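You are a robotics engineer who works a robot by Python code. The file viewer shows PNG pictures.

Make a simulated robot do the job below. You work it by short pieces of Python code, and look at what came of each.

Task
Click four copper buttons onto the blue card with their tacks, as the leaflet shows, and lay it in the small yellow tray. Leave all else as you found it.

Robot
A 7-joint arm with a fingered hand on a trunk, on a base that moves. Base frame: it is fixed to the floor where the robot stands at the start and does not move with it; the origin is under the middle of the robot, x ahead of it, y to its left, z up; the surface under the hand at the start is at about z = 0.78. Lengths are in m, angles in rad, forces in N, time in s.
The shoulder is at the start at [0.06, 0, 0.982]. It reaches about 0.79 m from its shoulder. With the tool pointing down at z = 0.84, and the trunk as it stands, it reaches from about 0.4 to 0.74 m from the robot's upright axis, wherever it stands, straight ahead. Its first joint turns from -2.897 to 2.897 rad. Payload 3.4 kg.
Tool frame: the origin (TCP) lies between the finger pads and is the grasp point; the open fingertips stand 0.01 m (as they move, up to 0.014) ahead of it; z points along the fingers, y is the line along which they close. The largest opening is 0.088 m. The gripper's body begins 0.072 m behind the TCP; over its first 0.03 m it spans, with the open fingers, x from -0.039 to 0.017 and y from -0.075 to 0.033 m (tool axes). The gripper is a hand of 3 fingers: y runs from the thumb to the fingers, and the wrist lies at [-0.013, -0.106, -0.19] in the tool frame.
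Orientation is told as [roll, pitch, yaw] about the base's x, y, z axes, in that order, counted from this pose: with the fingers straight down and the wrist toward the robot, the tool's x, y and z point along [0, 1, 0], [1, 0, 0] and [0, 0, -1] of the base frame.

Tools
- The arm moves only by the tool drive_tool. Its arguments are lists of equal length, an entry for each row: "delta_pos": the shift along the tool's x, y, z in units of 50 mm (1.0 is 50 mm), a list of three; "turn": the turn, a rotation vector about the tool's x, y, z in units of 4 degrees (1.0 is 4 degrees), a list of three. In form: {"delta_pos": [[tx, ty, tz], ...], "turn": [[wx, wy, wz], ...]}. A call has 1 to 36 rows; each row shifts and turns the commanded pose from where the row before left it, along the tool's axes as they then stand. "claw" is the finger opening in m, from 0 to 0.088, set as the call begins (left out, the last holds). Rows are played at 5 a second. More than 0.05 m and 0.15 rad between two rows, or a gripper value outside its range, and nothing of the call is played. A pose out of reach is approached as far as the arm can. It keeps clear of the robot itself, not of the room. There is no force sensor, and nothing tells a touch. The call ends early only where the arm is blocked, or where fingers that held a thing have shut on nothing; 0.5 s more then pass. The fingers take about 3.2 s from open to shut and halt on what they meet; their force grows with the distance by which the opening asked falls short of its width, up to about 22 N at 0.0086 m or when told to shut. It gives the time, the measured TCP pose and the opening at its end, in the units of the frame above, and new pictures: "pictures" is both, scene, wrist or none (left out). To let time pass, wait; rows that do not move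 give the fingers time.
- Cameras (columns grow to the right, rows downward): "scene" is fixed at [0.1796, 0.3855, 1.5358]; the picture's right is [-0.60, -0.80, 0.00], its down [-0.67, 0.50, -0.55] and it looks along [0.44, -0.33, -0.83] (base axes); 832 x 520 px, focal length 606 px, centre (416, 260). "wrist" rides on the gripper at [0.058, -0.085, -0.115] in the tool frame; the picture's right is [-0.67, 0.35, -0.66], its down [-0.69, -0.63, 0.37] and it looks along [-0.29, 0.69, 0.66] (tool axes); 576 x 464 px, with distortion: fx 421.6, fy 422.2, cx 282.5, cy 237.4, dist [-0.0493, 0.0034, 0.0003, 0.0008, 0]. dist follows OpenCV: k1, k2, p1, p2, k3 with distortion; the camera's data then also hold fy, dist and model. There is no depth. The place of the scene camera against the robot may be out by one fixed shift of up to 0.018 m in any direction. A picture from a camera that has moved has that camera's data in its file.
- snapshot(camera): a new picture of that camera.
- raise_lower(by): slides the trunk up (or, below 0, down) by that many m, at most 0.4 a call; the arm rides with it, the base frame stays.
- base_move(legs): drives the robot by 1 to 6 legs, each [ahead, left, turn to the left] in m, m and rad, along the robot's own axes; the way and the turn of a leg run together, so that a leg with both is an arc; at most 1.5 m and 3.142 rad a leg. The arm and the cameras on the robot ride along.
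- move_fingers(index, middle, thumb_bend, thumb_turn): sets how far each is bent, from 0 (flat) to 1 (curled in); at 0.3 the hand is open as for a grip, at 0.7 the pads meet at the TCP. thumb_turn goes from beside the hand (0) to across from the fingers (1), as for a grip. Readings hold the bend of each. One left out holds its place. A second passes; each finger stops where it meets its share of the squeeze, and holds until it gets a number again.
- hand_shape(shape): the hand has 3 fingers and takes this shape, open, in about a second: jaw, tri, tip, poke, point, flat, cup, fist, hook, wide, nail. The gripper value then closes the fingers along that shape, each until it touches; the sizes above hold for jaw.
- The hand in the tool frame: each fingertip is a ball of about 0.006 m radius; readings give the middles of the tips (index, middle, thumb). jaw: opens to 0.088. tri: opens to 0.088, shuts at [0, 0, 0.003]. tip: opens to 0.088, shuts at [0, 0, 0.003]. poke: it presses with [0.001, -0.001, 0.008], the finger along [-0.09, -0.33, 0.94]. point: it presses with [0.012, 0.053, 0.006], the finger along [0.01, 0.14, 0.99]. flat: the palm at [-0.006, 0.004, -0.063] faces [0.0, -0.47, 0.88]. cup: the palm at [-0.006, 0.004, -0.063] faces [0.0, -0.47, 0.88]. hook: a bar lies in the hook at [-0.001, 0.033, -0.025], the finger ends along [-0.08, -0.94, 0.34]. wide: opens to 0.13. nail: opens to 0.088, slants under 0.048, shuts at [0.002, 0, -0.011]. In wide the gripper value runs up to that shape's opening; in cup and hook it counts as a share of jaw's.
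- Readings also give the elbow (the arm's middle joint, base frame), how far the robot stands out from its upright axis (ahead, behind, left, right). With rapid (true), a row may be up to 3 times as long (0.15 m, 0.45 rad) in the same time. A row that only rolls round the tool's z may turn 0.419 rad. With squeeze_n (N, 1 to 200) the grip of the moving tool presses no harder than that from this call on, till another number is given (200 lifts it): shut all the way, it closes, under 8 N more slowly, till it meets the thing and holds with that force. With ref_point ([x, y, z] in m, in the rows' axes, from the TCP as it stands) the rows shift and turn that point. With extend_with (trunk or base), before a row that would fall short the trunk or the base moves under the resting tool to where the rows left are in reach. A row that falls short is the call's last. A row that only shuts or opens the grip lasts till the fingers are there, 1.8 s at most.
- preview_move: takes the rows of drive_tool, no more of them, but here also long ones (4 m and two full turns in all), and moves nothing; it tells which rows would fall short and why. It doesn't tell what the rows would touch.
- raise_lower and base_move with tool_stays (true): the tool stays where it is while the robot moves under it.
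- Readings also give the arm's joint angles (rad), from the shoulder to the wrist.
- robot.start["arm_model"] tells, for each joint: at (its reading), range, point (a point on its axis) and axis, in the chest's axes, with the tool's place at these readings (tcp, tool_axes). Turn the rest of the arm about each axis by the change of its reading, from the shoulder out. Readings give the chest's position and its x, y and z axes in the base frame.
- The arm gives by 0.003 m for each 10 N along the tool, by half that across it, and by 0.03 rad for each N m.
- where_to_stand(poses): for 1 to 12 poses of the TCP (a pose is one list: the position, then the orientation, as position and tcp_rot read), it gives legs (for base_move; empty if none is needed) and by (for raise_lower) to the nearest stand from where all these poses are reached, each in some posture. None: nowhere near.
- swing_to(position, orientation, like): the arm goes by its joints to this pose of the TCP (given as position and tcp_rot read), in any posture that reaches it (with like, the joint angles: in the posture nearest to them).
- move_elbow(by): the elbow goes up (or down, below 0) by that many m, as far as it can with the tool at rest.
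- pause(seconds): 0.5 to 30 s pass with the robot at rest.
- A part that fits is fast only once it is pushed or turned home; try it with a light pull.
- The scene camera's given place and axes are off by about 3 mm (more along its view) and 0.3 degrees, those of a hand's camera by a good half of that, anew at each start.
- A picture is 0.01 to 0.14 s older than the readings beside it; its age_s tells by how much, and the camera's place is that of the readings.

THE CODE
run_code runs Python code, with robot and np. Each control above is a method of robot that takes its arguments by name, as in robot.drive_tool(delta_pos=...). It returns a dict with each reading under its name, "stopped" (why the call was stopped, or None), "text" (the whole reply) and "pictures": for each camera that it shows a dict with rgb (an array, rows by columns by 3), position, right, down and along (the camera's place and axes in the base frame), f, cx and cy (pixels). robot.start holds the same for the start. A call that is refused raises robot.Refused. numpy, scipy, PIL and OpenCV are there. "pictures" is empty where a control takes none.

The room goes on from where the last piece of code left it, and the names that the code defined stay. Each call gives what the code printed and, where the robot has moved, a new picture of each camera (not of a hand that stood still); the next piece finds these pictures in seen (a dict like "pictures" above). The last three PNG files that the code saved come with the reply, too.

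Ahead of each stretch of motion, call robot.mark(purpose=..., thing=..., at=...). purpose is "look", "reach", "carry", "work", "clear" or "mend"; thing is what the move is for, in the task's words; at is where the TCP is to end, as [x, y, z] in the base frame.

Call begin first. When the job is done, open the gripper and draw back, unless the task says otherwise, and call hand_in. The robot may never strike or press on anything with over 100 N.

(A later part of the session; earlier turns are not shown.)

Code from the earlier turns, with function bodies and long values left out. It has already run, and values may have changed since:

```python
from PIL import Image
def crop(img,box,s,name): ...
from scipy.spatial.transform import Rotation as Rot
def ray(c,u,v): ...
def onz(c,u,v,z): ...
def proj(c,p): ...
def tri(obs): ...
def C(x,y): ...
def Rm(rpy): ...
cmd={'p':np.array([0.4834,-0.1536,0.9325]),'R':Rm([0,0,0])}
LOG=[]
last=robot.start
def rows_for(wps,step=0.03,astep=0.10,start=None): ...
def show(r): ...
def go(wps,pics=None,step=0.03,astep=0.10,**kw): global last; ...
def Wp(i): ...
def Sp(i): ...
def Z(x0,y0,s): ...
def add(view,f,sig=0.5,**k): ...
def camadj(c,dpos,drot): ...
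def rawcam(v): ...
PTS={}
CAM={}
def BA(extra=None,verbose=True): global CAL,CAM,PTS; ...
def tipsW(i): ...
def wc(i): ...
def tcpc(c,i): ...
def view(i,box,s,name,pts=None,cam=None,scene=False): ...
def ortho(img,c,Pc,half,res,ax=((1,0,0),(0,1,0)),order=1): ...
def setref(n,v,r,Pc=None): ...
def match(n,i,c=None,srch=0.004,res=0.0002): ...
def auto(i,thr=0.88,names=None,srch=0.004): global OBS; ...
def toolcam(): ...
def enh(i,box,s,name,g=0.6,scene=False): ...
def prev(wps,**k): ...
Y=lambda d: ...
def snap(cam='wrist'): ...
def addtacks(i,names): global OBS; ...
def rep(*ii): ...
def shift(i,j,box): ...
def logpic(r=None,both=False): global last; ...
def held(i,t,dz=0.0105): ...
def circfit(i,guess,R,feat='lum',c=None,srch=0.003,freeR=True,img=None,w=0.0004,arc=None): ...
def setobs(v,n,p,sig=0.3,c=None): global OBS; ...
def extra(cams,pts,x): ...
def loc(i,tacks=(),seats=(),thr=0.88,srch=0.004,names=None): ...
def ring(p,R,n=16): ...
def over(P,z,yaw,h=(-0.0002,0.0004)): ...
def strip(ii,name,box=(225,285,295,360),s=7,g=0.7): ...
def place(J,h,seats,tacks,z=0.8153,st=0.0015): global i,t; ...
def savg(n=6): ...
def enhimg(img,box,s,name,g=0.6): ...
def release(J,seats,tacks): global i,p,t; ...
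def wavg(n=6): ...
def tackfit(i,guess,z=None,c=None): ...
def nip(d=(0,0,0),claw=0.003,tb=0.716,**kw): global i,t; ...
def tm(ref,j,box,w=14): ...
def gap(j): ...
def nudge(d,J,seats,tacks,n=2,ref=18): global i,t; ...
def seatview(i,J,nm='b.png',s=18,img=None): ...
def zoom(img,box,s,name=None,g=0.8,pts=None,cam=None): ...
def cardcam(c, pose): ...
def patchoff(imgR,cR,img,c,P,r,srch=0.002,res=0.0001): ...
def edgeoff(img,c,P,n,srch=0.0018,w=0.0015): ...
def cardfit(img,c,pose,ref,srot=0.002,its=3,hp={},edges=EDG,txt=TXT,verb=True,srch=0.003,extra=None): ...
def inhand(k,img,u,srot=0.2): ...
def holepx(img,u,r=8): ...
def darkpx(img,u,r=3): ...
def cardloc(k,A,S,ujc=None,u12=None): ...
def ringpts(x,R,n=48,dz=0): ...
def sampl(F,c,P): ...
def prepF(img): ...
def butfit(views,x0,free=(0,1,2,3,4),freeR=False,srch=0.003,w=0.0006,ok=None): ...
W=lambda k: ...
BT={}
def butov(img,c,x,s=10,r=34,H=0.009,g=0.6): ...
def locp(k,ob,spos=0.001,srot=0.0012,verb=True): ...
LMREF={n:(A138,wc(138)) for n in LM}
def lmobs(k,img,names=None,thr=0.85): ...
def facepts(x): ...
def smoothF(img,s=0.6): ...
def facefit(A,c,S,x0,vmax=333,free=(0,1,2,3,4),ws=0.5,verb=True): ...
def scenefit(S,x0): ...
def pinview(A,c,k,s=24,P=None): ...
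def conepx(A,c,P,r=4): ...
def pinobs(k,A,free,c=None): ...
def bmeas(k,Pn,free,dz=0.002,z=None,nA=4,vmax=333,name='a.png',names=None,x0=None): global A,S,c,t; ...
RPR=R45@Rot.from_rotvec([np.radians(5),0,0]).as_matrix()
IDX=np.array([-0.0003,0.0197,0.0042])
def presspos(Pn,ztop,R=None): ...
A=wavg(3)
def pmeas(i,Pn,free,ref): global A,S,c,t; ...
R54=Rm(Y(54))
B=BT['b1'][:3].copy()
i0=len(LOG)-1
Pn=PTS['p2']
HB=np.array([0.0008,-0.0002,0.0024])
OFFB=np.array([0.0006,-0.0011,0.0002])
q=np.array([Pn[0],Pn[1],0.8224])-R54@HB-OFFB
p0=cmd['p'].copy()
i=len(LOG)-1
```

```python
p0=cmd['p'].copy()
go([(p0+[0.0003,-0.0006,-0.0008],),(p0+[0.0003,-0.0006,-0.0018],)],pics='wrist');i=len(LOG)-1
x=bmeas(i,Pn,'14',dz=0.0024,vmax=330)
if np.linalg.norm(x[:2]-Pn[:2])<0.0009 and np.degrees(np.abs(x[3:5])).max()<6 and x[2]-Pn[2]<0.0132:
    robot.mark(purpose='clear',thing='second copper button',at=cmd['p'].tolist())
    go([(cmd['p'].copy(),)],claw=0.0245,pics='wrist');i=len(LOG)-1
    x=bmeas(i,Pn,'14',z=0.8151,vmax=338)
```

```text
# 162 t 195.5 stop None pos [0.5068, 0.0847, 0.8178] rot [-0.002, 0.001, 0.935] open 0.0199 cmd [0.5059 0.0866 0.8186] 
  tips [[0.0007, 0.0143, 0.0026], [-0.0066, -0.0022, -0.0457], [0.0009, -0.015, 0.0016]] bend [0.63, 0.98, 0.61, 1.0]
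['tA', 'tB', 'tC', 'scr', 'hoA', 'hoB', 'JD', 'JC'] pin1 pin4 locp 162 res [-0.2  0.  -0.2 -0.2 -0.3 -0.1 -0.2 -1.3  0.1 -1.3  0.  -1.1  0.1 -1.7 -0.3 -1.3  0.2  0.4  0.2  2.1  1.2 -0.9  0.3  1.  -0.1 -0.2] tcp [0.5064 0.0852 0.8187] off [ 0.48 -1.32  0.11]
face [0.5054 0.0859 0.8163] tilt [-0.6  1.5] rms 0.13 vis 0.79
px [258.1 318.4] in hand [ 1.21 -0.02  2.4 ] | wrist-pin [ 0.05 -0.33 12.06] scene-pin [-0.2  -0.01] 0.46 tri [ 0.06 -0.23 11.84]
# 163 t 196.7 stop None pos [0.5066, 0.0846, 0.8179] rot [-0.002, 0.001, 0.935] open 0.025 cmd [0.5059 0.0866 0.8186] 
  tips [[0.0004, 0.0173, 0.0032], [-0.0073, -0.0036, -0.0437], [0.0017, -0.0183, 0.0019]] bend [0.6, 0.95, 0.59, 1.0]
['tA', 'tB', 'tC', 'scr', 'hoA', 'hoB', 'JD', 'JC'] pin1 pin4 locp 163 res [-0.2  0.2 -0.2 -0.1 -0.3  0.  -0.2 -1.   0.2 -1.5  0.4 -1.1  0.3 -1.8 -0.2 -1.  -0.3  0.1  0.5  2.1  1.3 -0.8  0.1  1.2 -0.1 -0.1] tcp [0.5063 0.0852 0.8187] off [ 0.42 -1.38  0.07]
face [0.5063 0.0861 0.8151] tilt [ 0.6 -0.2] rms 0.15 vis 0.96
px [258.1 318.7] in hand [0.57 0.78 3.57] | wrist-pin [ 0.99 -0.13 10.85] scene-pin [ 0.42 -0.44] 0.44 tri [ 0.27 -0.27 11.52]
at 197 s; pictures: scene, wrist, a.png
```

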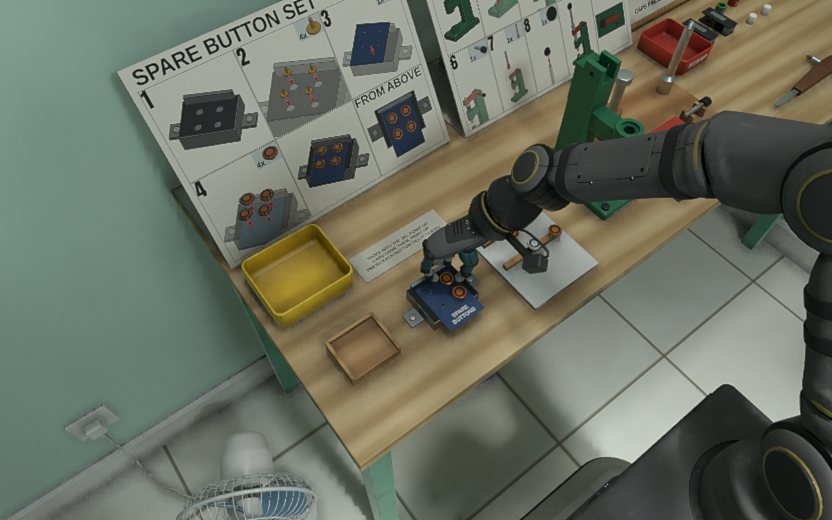

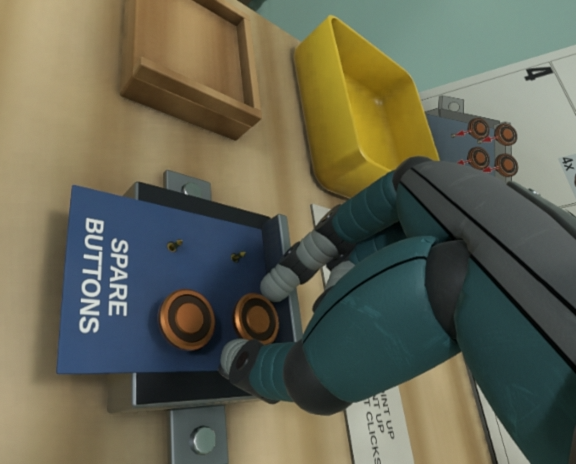

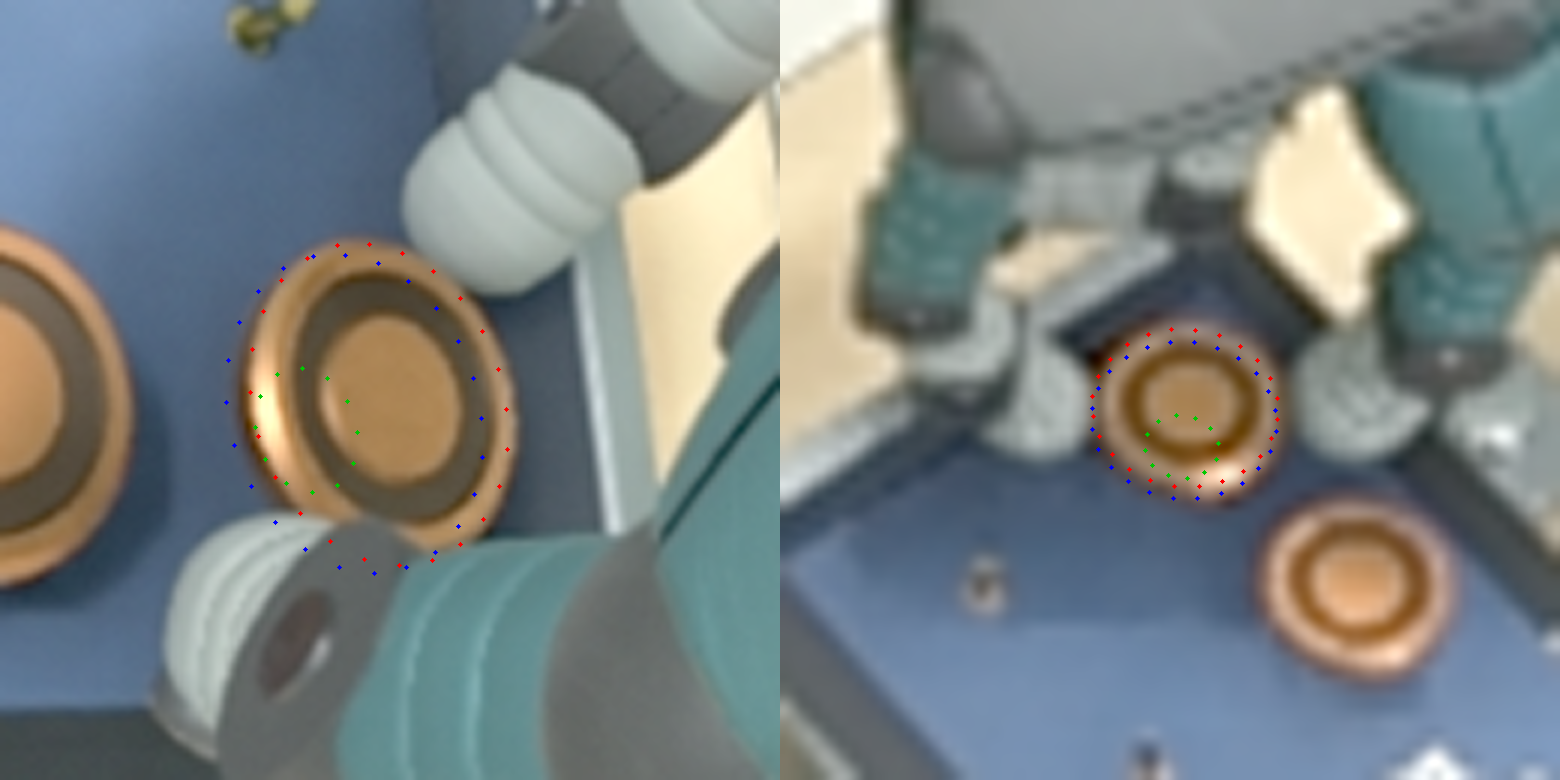

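```python
def press(Pn,Ry,thing,free,away):
    global RPR,IDX,i
    RPR=Ry@Rot.from_rotvec([np.radians(5),0,0]).as_matrix();f=last['fingertips'][0];IDX=np.array([-0.0002,f[1]+0.0006,0.0042])
    q=presspos(Pn,0.8160);p0=cmd['p'].copy();e=(q-p0)*[1,1,0]
    robot.mark(purpose='work',thing=thing,at=(q-[0,0,0.002]).tolist())
    go([(p0+[0,0,0.007],),(np.r_[(p0+0.25*e)[:2],q[2]+0.0025],RPR),(q-0.08*e+[0,0,0.003],),(q+[0,0,0.0005],),(q+[0,0,-0.003],),(q+[-0.0003,-0.0003,-0.007],),(q+[-0.0005,-0.0005,-0.011],)],pics='wrist');i1=len(LOG)-1
    robot.mark(purpose='clear',thing=thing,at=(q+away).tolist())
    go([(q+[0,0,-0.004],),(q+[0,0,0.005],),(q+away,)],pics='wrist');i=len(LOG)-1
    A1=Wp(i1)['rgb'];ob=[(o[0],o[1],0.5) for o in lmobs(i1,A1)];locp(i1,ob,srot=0.004,spos=0.002)
    Image.fromarray(butov(A1,wc(i1),np.r_[Pn[:2],0.8151,0,0],s=7,r=50)).save('b.png')
    return bmeas(i,Pn,free,z=0.8151,vmax=345)
x=press(Pn,R54,'second copper button','14',np.array([0.003,-0.005,0.016]))
```

```text
# 164 t 198.5 stop None pos [0.4965, 0.0743, 0.8238] rot [-0.004, 0.073, 0.936] open 0.026 cmd [0.4938 0.0729 0.8164] 
  tips [[0.0003, 0.0165, 0.0036], [-0.0073, -0.004, -0.0406], [-0.0005, -0.0188, 0.0022]] bend [0.6, 0.93, 0.58, 1.0]
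# 165 t 200.0 stop None pos [0.4963, 0.0677, 0.8429] rot [-0.002, 0.087, 0.932] open 0.024 cmd [0.4973 0.0684 0.8434] 
  tips [[0.0, 0.0181, 0.0036], [-0.0073, -0.0031, -0.04], [-0.0005, -0.0188, 0.0022]] bend [0.57, 0.93, 0.58, 1.0]
['tA', 'tB', 'tC', 'scr', 'hoA', 'hoB', 'JD', 'JC'] locp 164 res [ 0.4  0.   0.3 -0.4  0.2 -0.3 -0.3  0.2  0.1  0.3 -0.5 -0.6 -0.2  0.2 -0.2  0.5  0.2 -0.5 -0.4 -0.4  0.3  0.2] tcp [0.4954 0.0743 0.8257] off [1.59 1.48 9.29]
['tA', 'tB', 'tC', 'scr', 'scr2', 'hoA', 'hoB', 'JD', 'JC'] pin1 pin4 locp 165 res [ 0.7 -0.5 -0.3 -0.7  0.2 -0.4  0.3 -0.1 -0.4 -2.1  0.2 -0.8  0.3 -0.2  0.5 -0.7  0.1 -0.5  0.3 -0.1 -0.7  6.2 -0.5 -0.3  0.5  0.5  0.1 -0. ] tcp [0.4973 0.0664 0.844 ] off [ 0.05 -1.94  0.58]
face [0.5053 0.0859 0.8151] tilt [-0.5  0.2] rms 0.23 vis 1.0
px [237.  287.1] in hand [ 5.06 22.9  27.03] | wrist-pin [-0.04 -0.33 10.85] scene-pin [-0.24  0.22] 0.34 tri [ 0.21 -0.14 10.22]
at 200 s; pictures: scene, wrist, b.png, a.png
```

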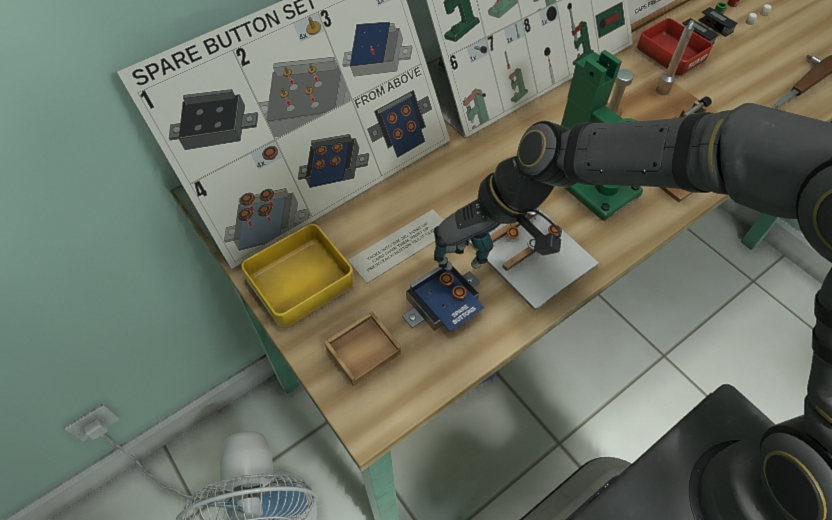

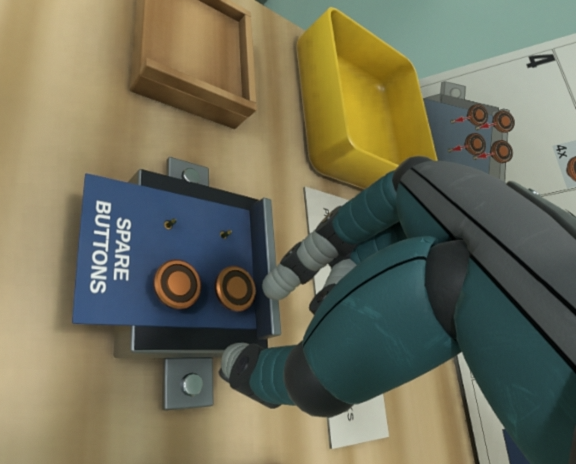

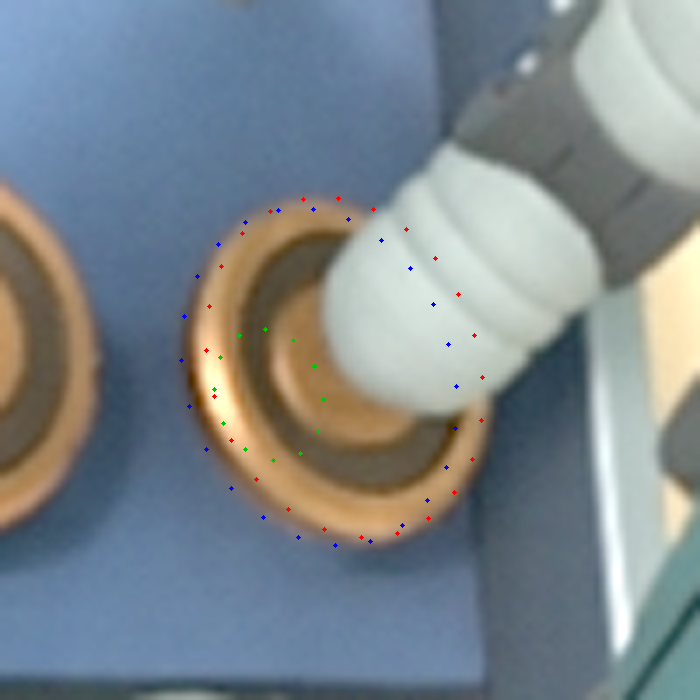

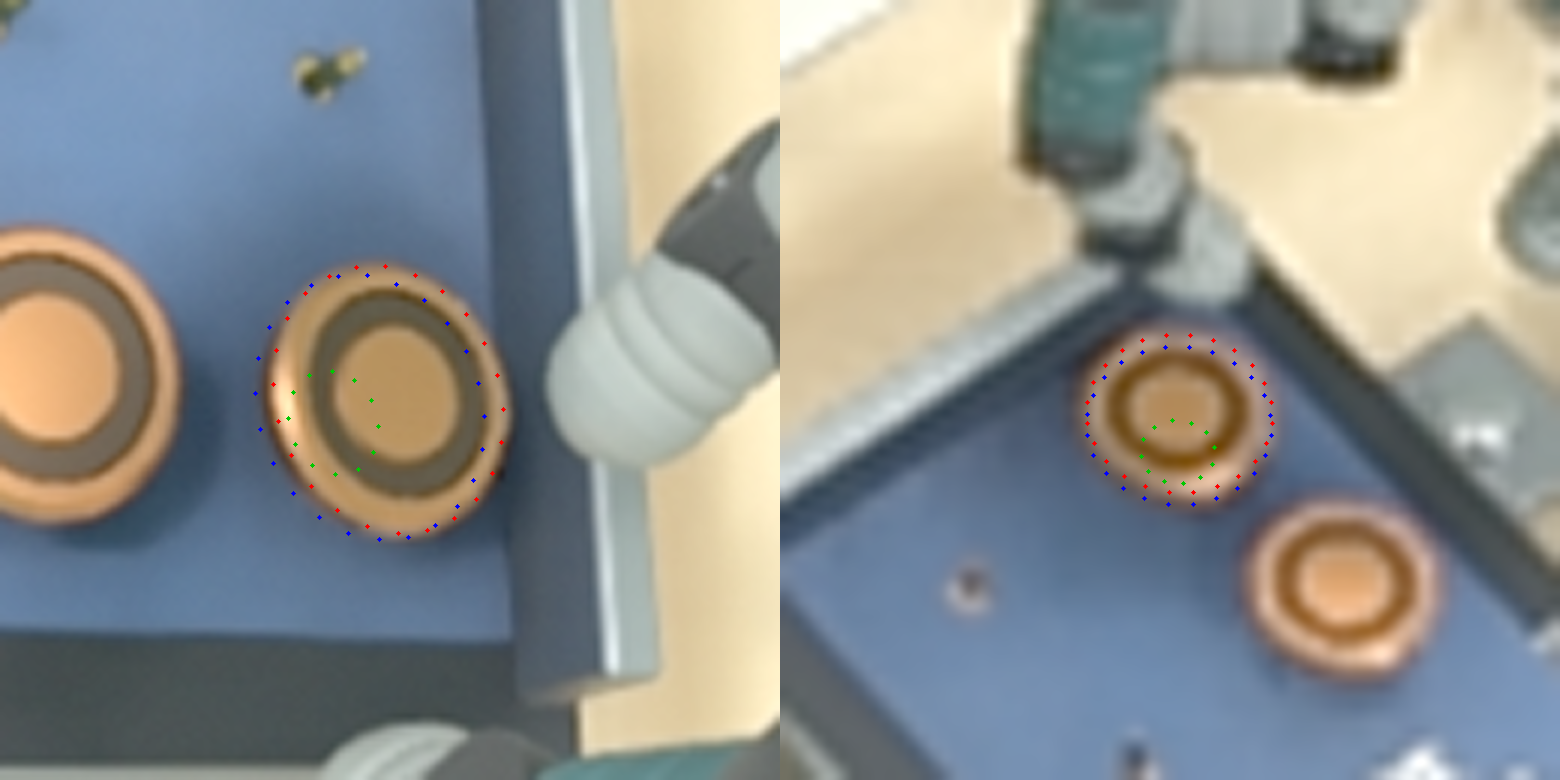

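```python
for n in ('tA','tB','tC'): LMREF[n]=(A,wc(i))
R48=Rm(Y(48));B=BT['b4'][:3].copy();B[2]=0.8082;OFFB=np.array([-0.2,-0.9,0.6])/1000
q=B-R48@np.array([0.0004,0.0002,0.0021])-OFFB;p0=cmd['p'].copy()
robot.mark(purpose='reach',thing='third copper button',at=q.tolist())
go([(q+[0.002,0.014,0.021],R48,0.035),(q+[0,0.001,0.012],),(q+[0,0,0.004],),(q,)],claw=0.028,pics='wrist');i=len(LOG)-1
A=wavg(4);S=savg();t=loc(i,names=['x1','x2','l1','l2','scr']);c=wc(i)
x=facefit(A,c,None,np.r_[B,0,0],free=(0,1,3,4),vmax=342);print(proj(c,x[:3]),R48.T@(x[:3]-t)*1000,(x[:3]-B)*1000)
Image.fromarray(np.hstack([butov(A,c,x,s=6,r=65),butov(S,CAM['S'],x,s=13,r=30)])).save('a.png')
```

```text
# 166 t 202.0 stop None pos [0.4791, -0.0997, 0.809] rot [-0.002, 0.001, 0.835] open 0.0304 cmd [ 0.4792 -0.099   0.8097] 
  tips [[0.0012, 0.0201, 0.0033], [-0.0073, -0.0031, -0.04], [-0.0006, -0.0223, 0.0019]] bend [0.57, 0.93, 0.56, 1.0]
loc 166 ['x1', 'x2', 'l1', 'l2'] rms/sig 0.66 tcp [ 0.4782 -0.1     0.8104] off [-0.92 -1.    0.65]
face [ 0.4783 -0.0995  0.8082] tilt [-0.  -0.2] rms 0.17 vis 1.0
[260.3187 317.9274] [0.2404 0.3999 2.1523] [-0.4647 -0.0591  0.    ]
at 202 s; pictures: scene, wrist, a.png
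```

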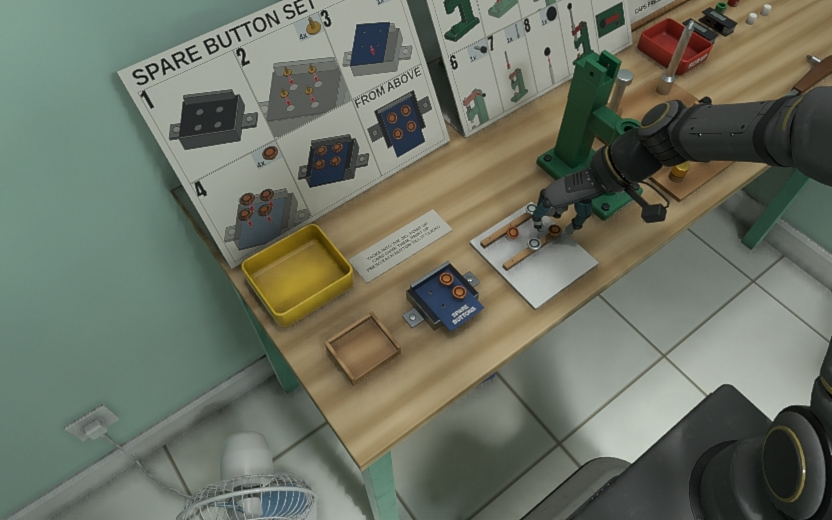

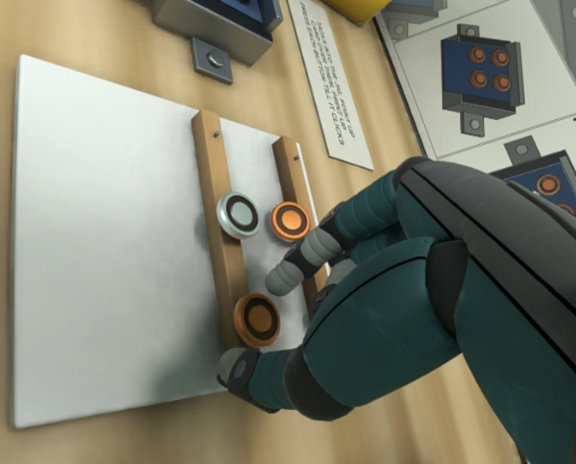

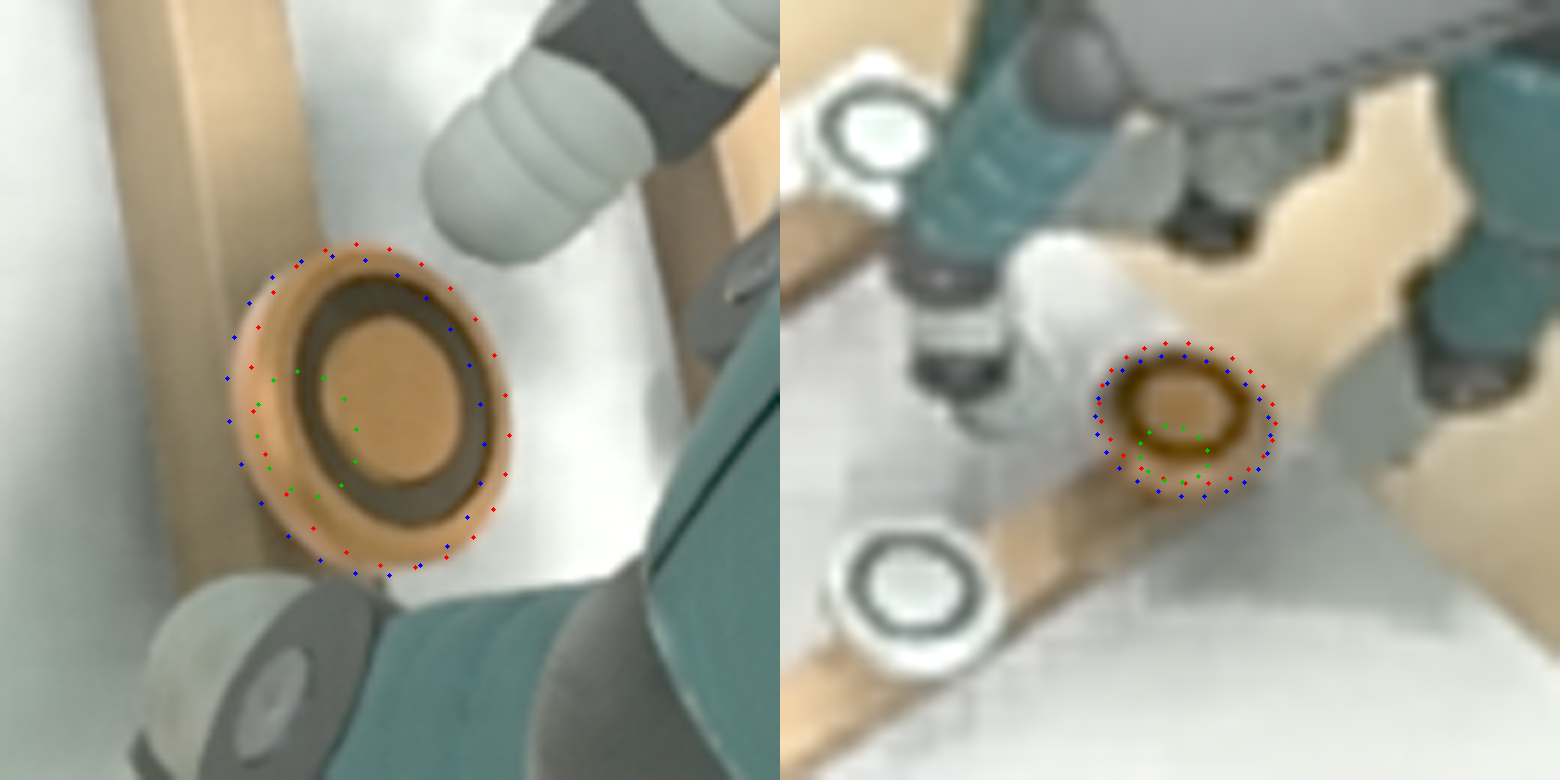

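```python
A166=A;S166=S
p0=cmd['p'].copy()
go([(p0,)]*3,claw=0.017,squeeze_n=4,pics='wrist');i0=len(LOG)-1
Pn=PTS['p1'];robot.mark(purpose='carry',thing='third copper button',at=[Pn[0],Pn[1],0.818])
go([(p0+[0,0,0.003],),(p0+[0,0.001,0.012],)],pics='wrist');i=len(LOG)-1
A=wavg(3);t=loc(i,names=['x1','x2','l1','l2','scr']);c=wc(i);A168=A
x=facefit(A,c,None,np.r_[onz(c,260,318,t[2]-0.0022),0,0],free=(0,1,3,4),vmax=330);print(proj(c,x[:3]),R48.T@(x[:3]-t)*1000)
strip([166,i0,i],'b.png',box=(215,265,305,385),s=6)
```

```text
# 167 t 204.0 stop None pos [0.4788, -0.0997, 0.8088] rot [-0.002, 0.001, 0.835] open 0.0187 cmd [ 0.4792 -0.099   0.8097] 
  tips [[-0.0004, 0.0139, 0.0038], [-0.0066, -0.0026, -0.046], [-0.0006, -0.0146, 0.0021]] bend [0.62, 0.98, 0.62, 1.0]
# 168 t 204.9 stop None pos [0.4779, -0.0994, 0.8208] rot [-0.002, 0.001, 0.833] open 0.0182 cmd [ 0.4792 -0.098   0.8217] 
  tips [[-0.0004, 0.0139, 0.0038], [-0.0066, -0.0026, -0.046], [0.0002, -0.0145, 0.002]] bend [0.62, 0.98, 0.62, 1.0]
loc 168 ['x1', 'x2', 'l1'] rms/sig 0.59 tcp [ 0.4787 -0.0991  0.8214] off [-0.44 -1.15 -0.3 ]
face [ 0.4787 -0.0981  0.8192] tilt [-1.6  0.6] rms 0.19 vis 0.82
[260.637 317.306] [0.6705 0.7615 2.2   ]
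at 205 s; pictures: scene, wrist, b.png
```

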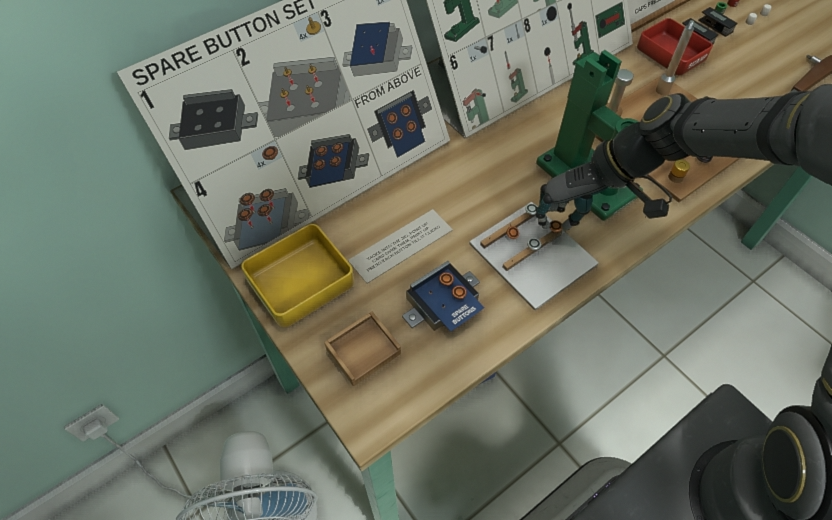

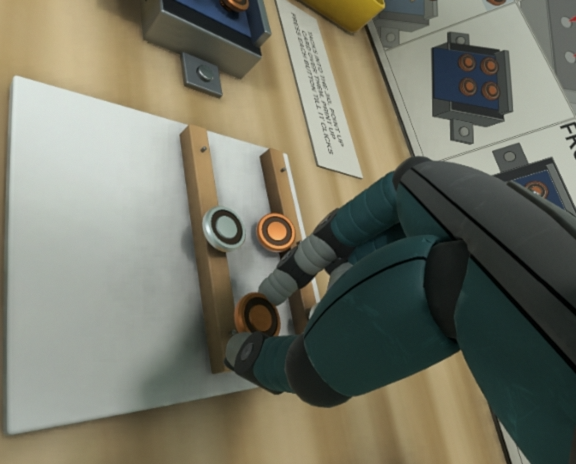

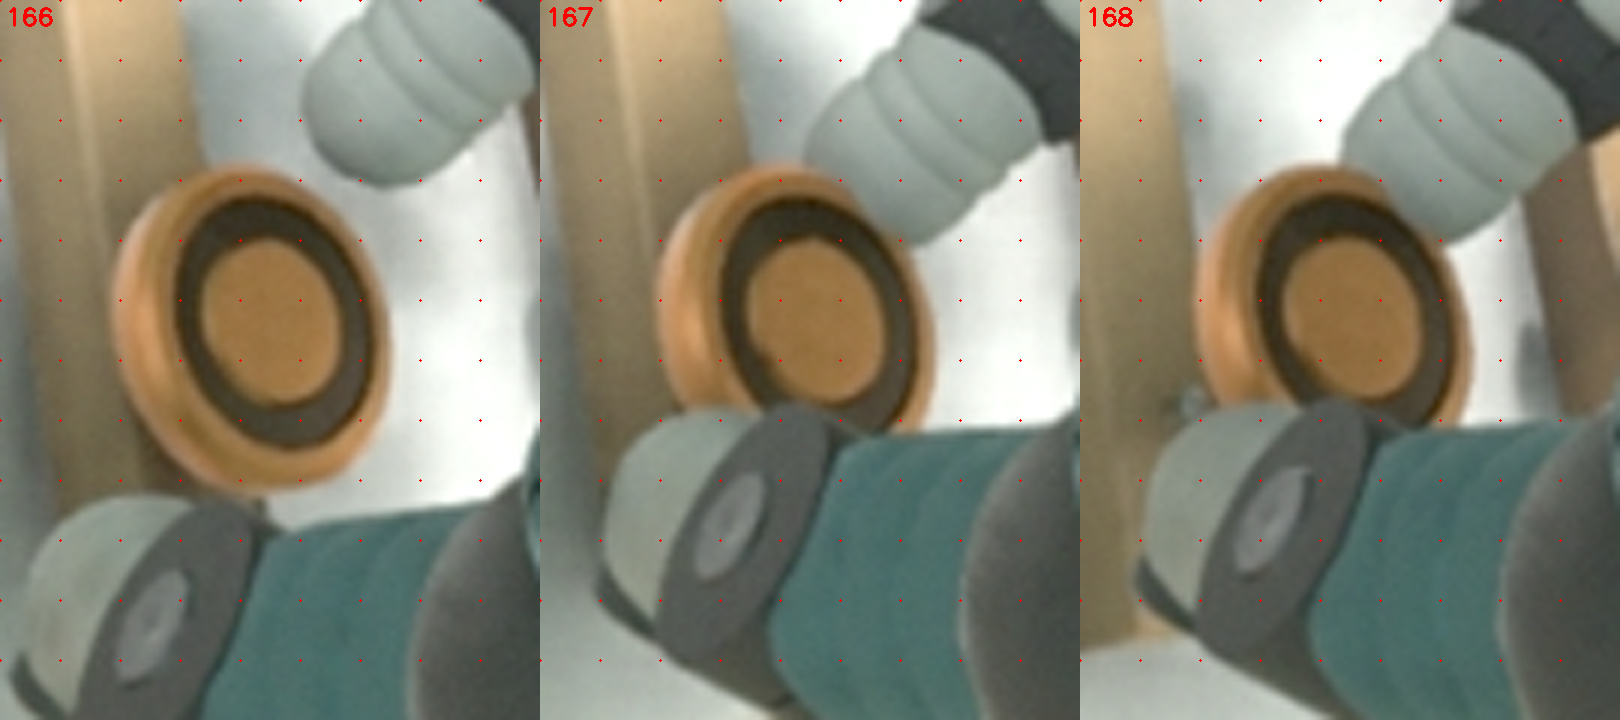

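```python
HB=np.array([0.0006,0.0007,0.0022]);OFFB=np.array([0.0003,-0.0012,0.0003])
q=np.array([Pn[0],Pn[1],0.8222])-R48@HB-OFFB;p0=cmd['p'].copy()
go([(p0+[0.001,0.012,0.009],),(q+[-0.002,-0.016,0.010],None,0.032),(q+[0,-0.002,0.007],),(q+[0,0,0.002],),(q,)],pics='wrist');i=len(LOG)-1
x=bmeas(i,Pn,'4',dz=0.0022,vmax=330)
```

```text
# 169 t 207.4 stop None pos [0.5053, 0.1142, 0.823] rot [-0.002, 0.003, 0.835] open 0.0182 cmd [0.5052 0.1141 0.8241] 
  tips [[-0.0004, 0.0139, 0.0038], [-0.0066, -0.0026, -0.046], [0.0002, -0.0145, 0.002]] bend [0.62, 0.98, 0.62, 1.0]
['tA', 'tC', 'scr2', 'hoA', 'hoB', 'JD'] pin4 locp 169 res [-1.  -1.3 -0.8 -1.4 -1.7 -2.3  0.7  0.1  0.2 -0.2  0.4  1.1  0.5  0.9 -0.1 -2.2  0.4  0.2  0.  -0.5] tcp [0.5057 0.1138 0.8244] off [ 0.52 -0.32  0.3 ]
face [0.506  0.1147 0.8222] tilt [-1.5  0.7] rms 0.11 vis 0.82
px [260.5 317.3] in hand [0.4  0.89 2.2 ] | wrist-pin [ 0.49  0.89 18.02] scene-pin [0.03 0.87] 0.35 tri [ 0.01  0.88 18.39]
at 207 s; pictures: scene, wrist, a.png
```

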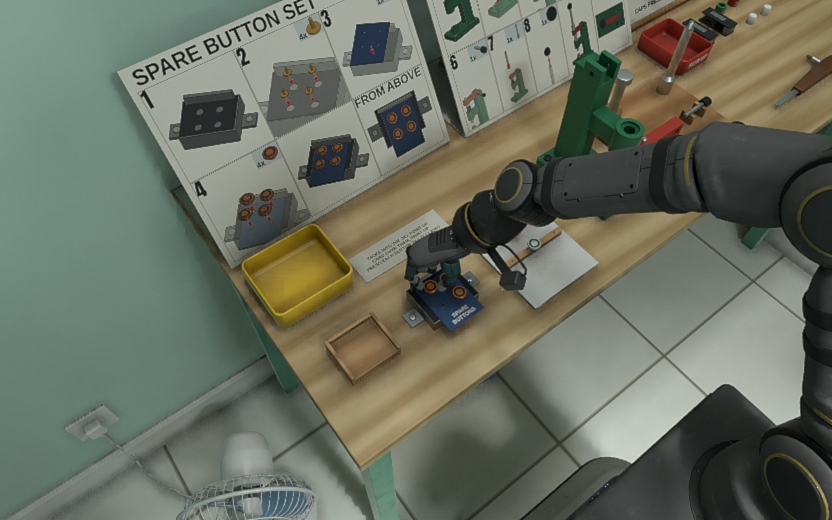

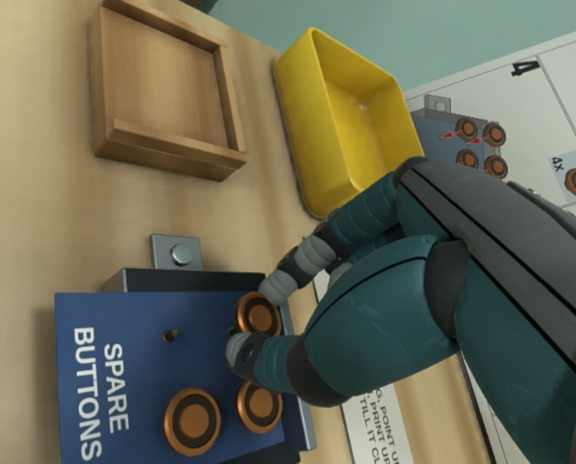

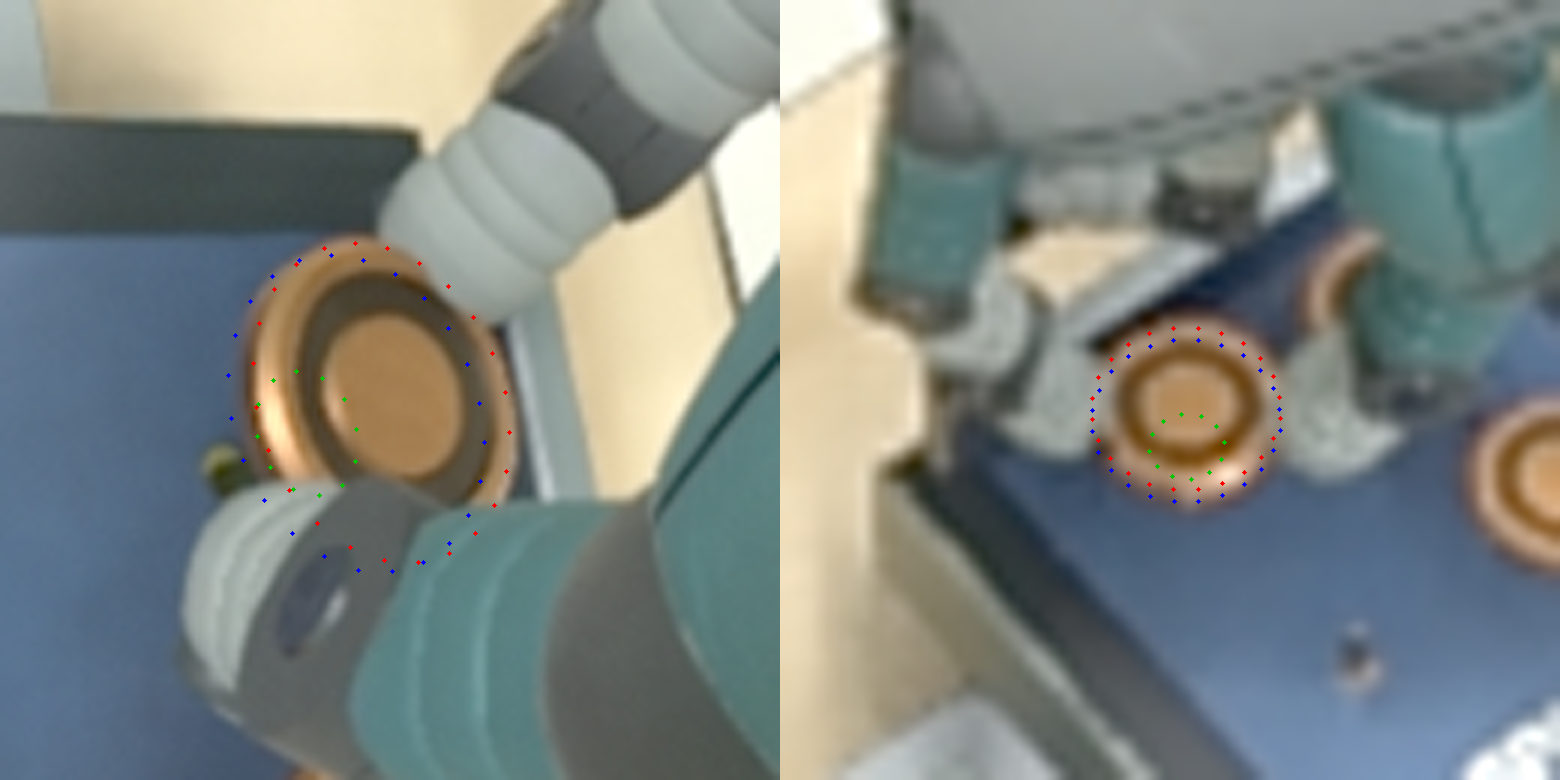

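```python
p0=cmd['p'].copy()
go([(p0+[-0.0001,-0.0007,-0.0008],),(p0+[-0.0001,-0.0007,-0.004],)],pics='wrist');i=len(LOG)-1
x=bmeas(i,Pn,'4',dz=0.0021,vmax=330)
```

```text
# 170 t 208.1 stop None pos [0.5063, 0.1131, 0.8198] rot [-0.002, 0.001, 0.835] open 0.0182 cmd [0.5051 0.1134 0.8201] 
  tips [[-0.0004, 0.0139, 0.0038], [-0.0066, -0.0026, -0.046], [0.0002, -0.0145, 0.002]] bend [0.62, 0.98, 0.62, 1.0]
['tA', 'tB', 'tC', 'scr2', 'hoA', 'hoB', 'JD'] pin4 locp 170 res [-1.3  0.6 -0.7  0.3 -0.9  0.3 -1.9 -1.5  0.7  1.   0.1  0.3  0.1  2.3  1.1 -1.   0.3  0.9  1.  -0.  -0.1 -0. ] tcp [0.506  0.1129 0.8208] off [ 0.91 -0.48  0.71]
face [0.5061 0.1134 0.8187] tilt [-1.5  0.8] rms 0.11 vis 0.82
px [260.5 317.3] in hand [0.24 0.35 2.1 ] | wrist-pin [ 0.54 -0.48 14.54] scene-pin [ 0.46 -0.17] 0.34 tri [ 0.7  -0.38 14.23]
at 208 s; pictures: scene, wrist, a.png
```

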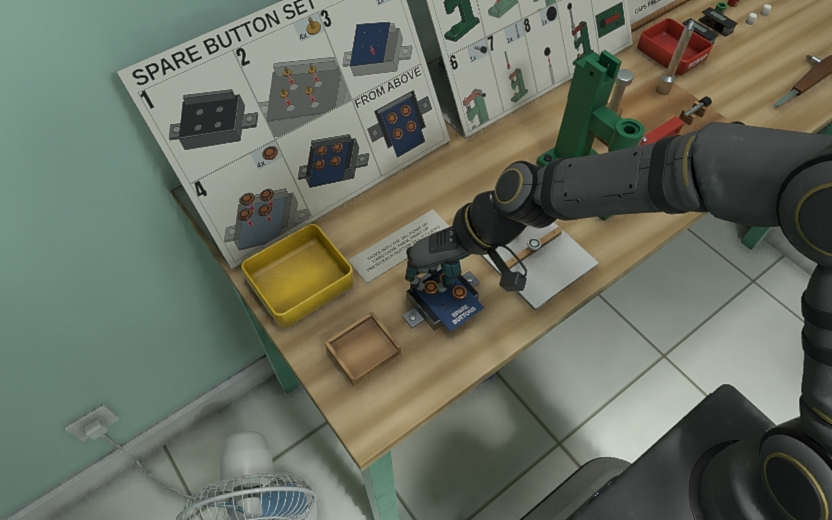

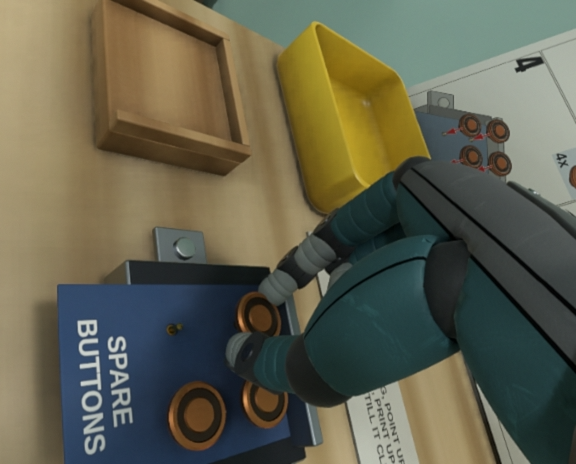

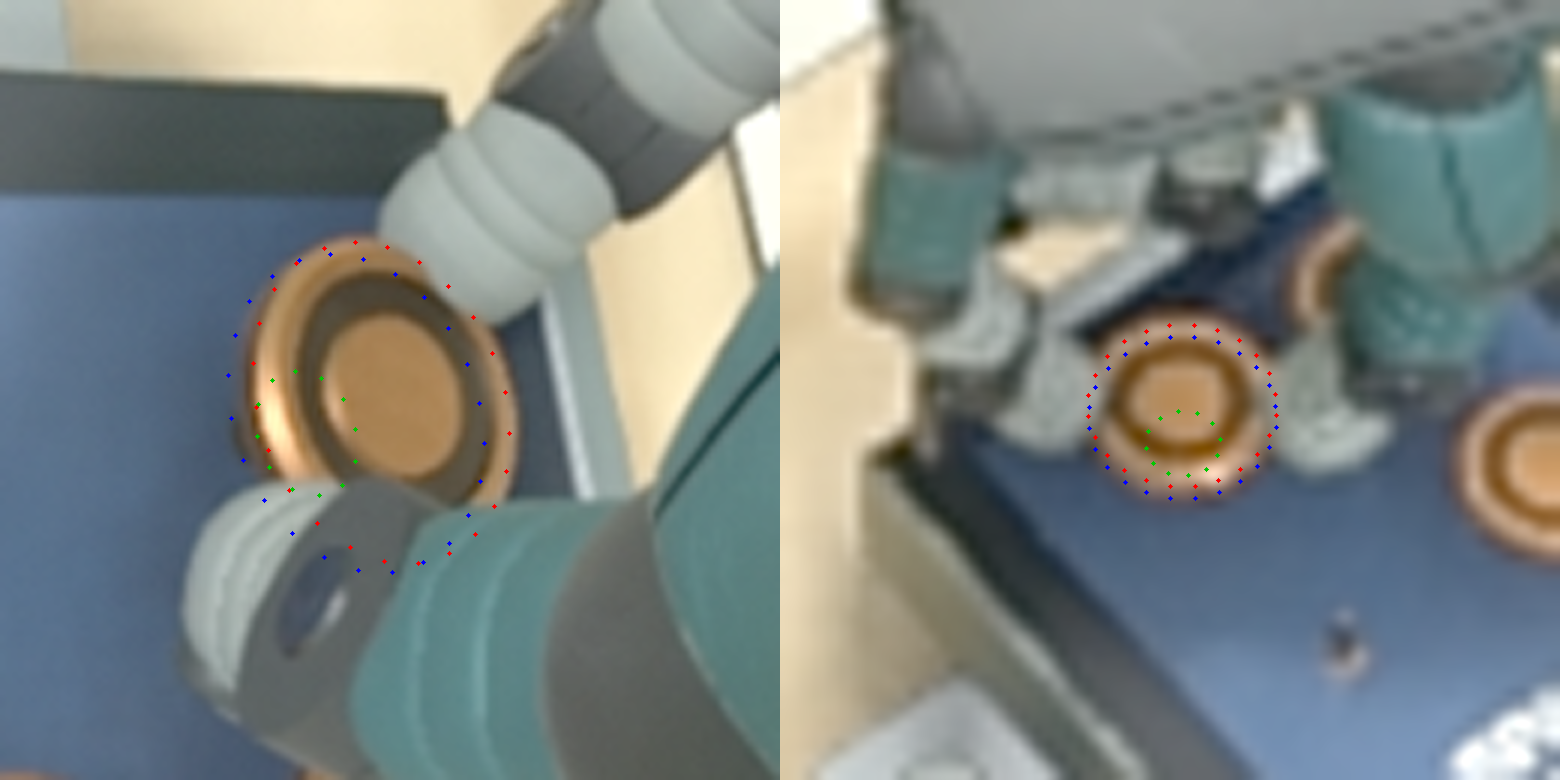

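```python
p0=cmd['p'].copy()
go([(p0+[-0.0005,0.0004,-0.0006],),(p0+[-0.0005,0.0004,-0.0022],)],pics='wrist');i=len(LOG)-1
x=bmeas(i,Pn,'4',dz=0.0021,vmax=330)
if np.linalg.norm(x[:2]-Pn[:2])<0.0009 and np.degrees(np.abs(x[3:5])).max()<6 and x[2]-Pn[2]<0.0132 and np.linalg.norm(proj(c,x[:3])-[260.5,317.3])<1.2:
    robot.mark(purpose='clear',thing='third copper button',at=cmd['p'].tolist())
    go([(cmd['p'].copy(),)],claw=0.024,pics='wrist');i=len(LOG)-1
    x=bmeas(i,Pn,'4',z=0.8151,vmax=338)
```

```text
# 171 t 208.8 stop None pos [0.5052, 0.1127, 0.8174] rot [-0.002, 0.001, 0.835] open 0.0182 cmd [0.5046 0.1138 0.8179] 
  tips [[-0.0004, 0.0139, 0.0038], [-0.0066, -0.0026, -0.046], [0.0002, -0.0145, 0.002]] bend [0.62, 0.98, 0.62, 1.0]
['tA', 'tB', 'tC', 'scr2', 'hoA', 'hoB', 'JD'] pin4 locp 171 res [-0.9 -0.6 -0.5 -1.2 -0.7 -1.  -1.9 -2.5  0.7 -0.  -0.1 -0.4  0.5  1.1  0.8  1.2  0.7 -0.4  0.6  0.4 -0.1 -0.5] tcp [0.5059 0.1133 0.8185] off [ 1.27 -0.48  0.62]
face [0.5058 0.1137 0.8164] tilt [-1.5  0.8] rms 0.11 vis 0.82
px [260.5 317.3] in hand [0.28 0.21 2.1 ] | wrist-pin [ 0.28 -0.15 12.24] scene-pin [0.   0.25] 0.34 tri [ 0.33 -0.02 11.94]
# 172 t 210.0 stop None pos [0.5047, 0.1125, 0.8174] rot [-0.002, 0.003, 0.835] open 0.0242 cmd [0.5046 0.1138 0.8179] 
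  tips [[0.0013, 0.0161, 0.0036], [-0.0066, -0.0026, -0.046], [-0.0002, -0.018, 0.0029]] bend [0.61, 0.98, 0.6, 1.0]
['tA', 'tB', 'tC', 'scr2', 'hoA', 'hoB', 'JD'] pin4 locp 172 res [-1.  -0.8 -0.5 -1.5 -0.8 -1.2 -2.1 -2.7  0.7 -0.   0.1 -0.3  0.4  0.8  0.8  1.7  0.7 -0.4  0.6  0.5 -0.1 -0.8] tcp [0.5053 0.1129 0.8184] off [ 0.72 -0.89  0.53]
face [0.5061 0.1132 0.8151] tilt [-0.4 -1.2] rms 0.12 vis 0.95
px [259.8 318.9] in hand [-0.43  0.69  3.33] | wrist-pin [ 0.58 -0.69 10.93] scene-pin [-0.43 -0.81] 0.38 tri [-0.51 -0.73 11.78]
at 210 s; pictures: scene, wrist, a.png
```

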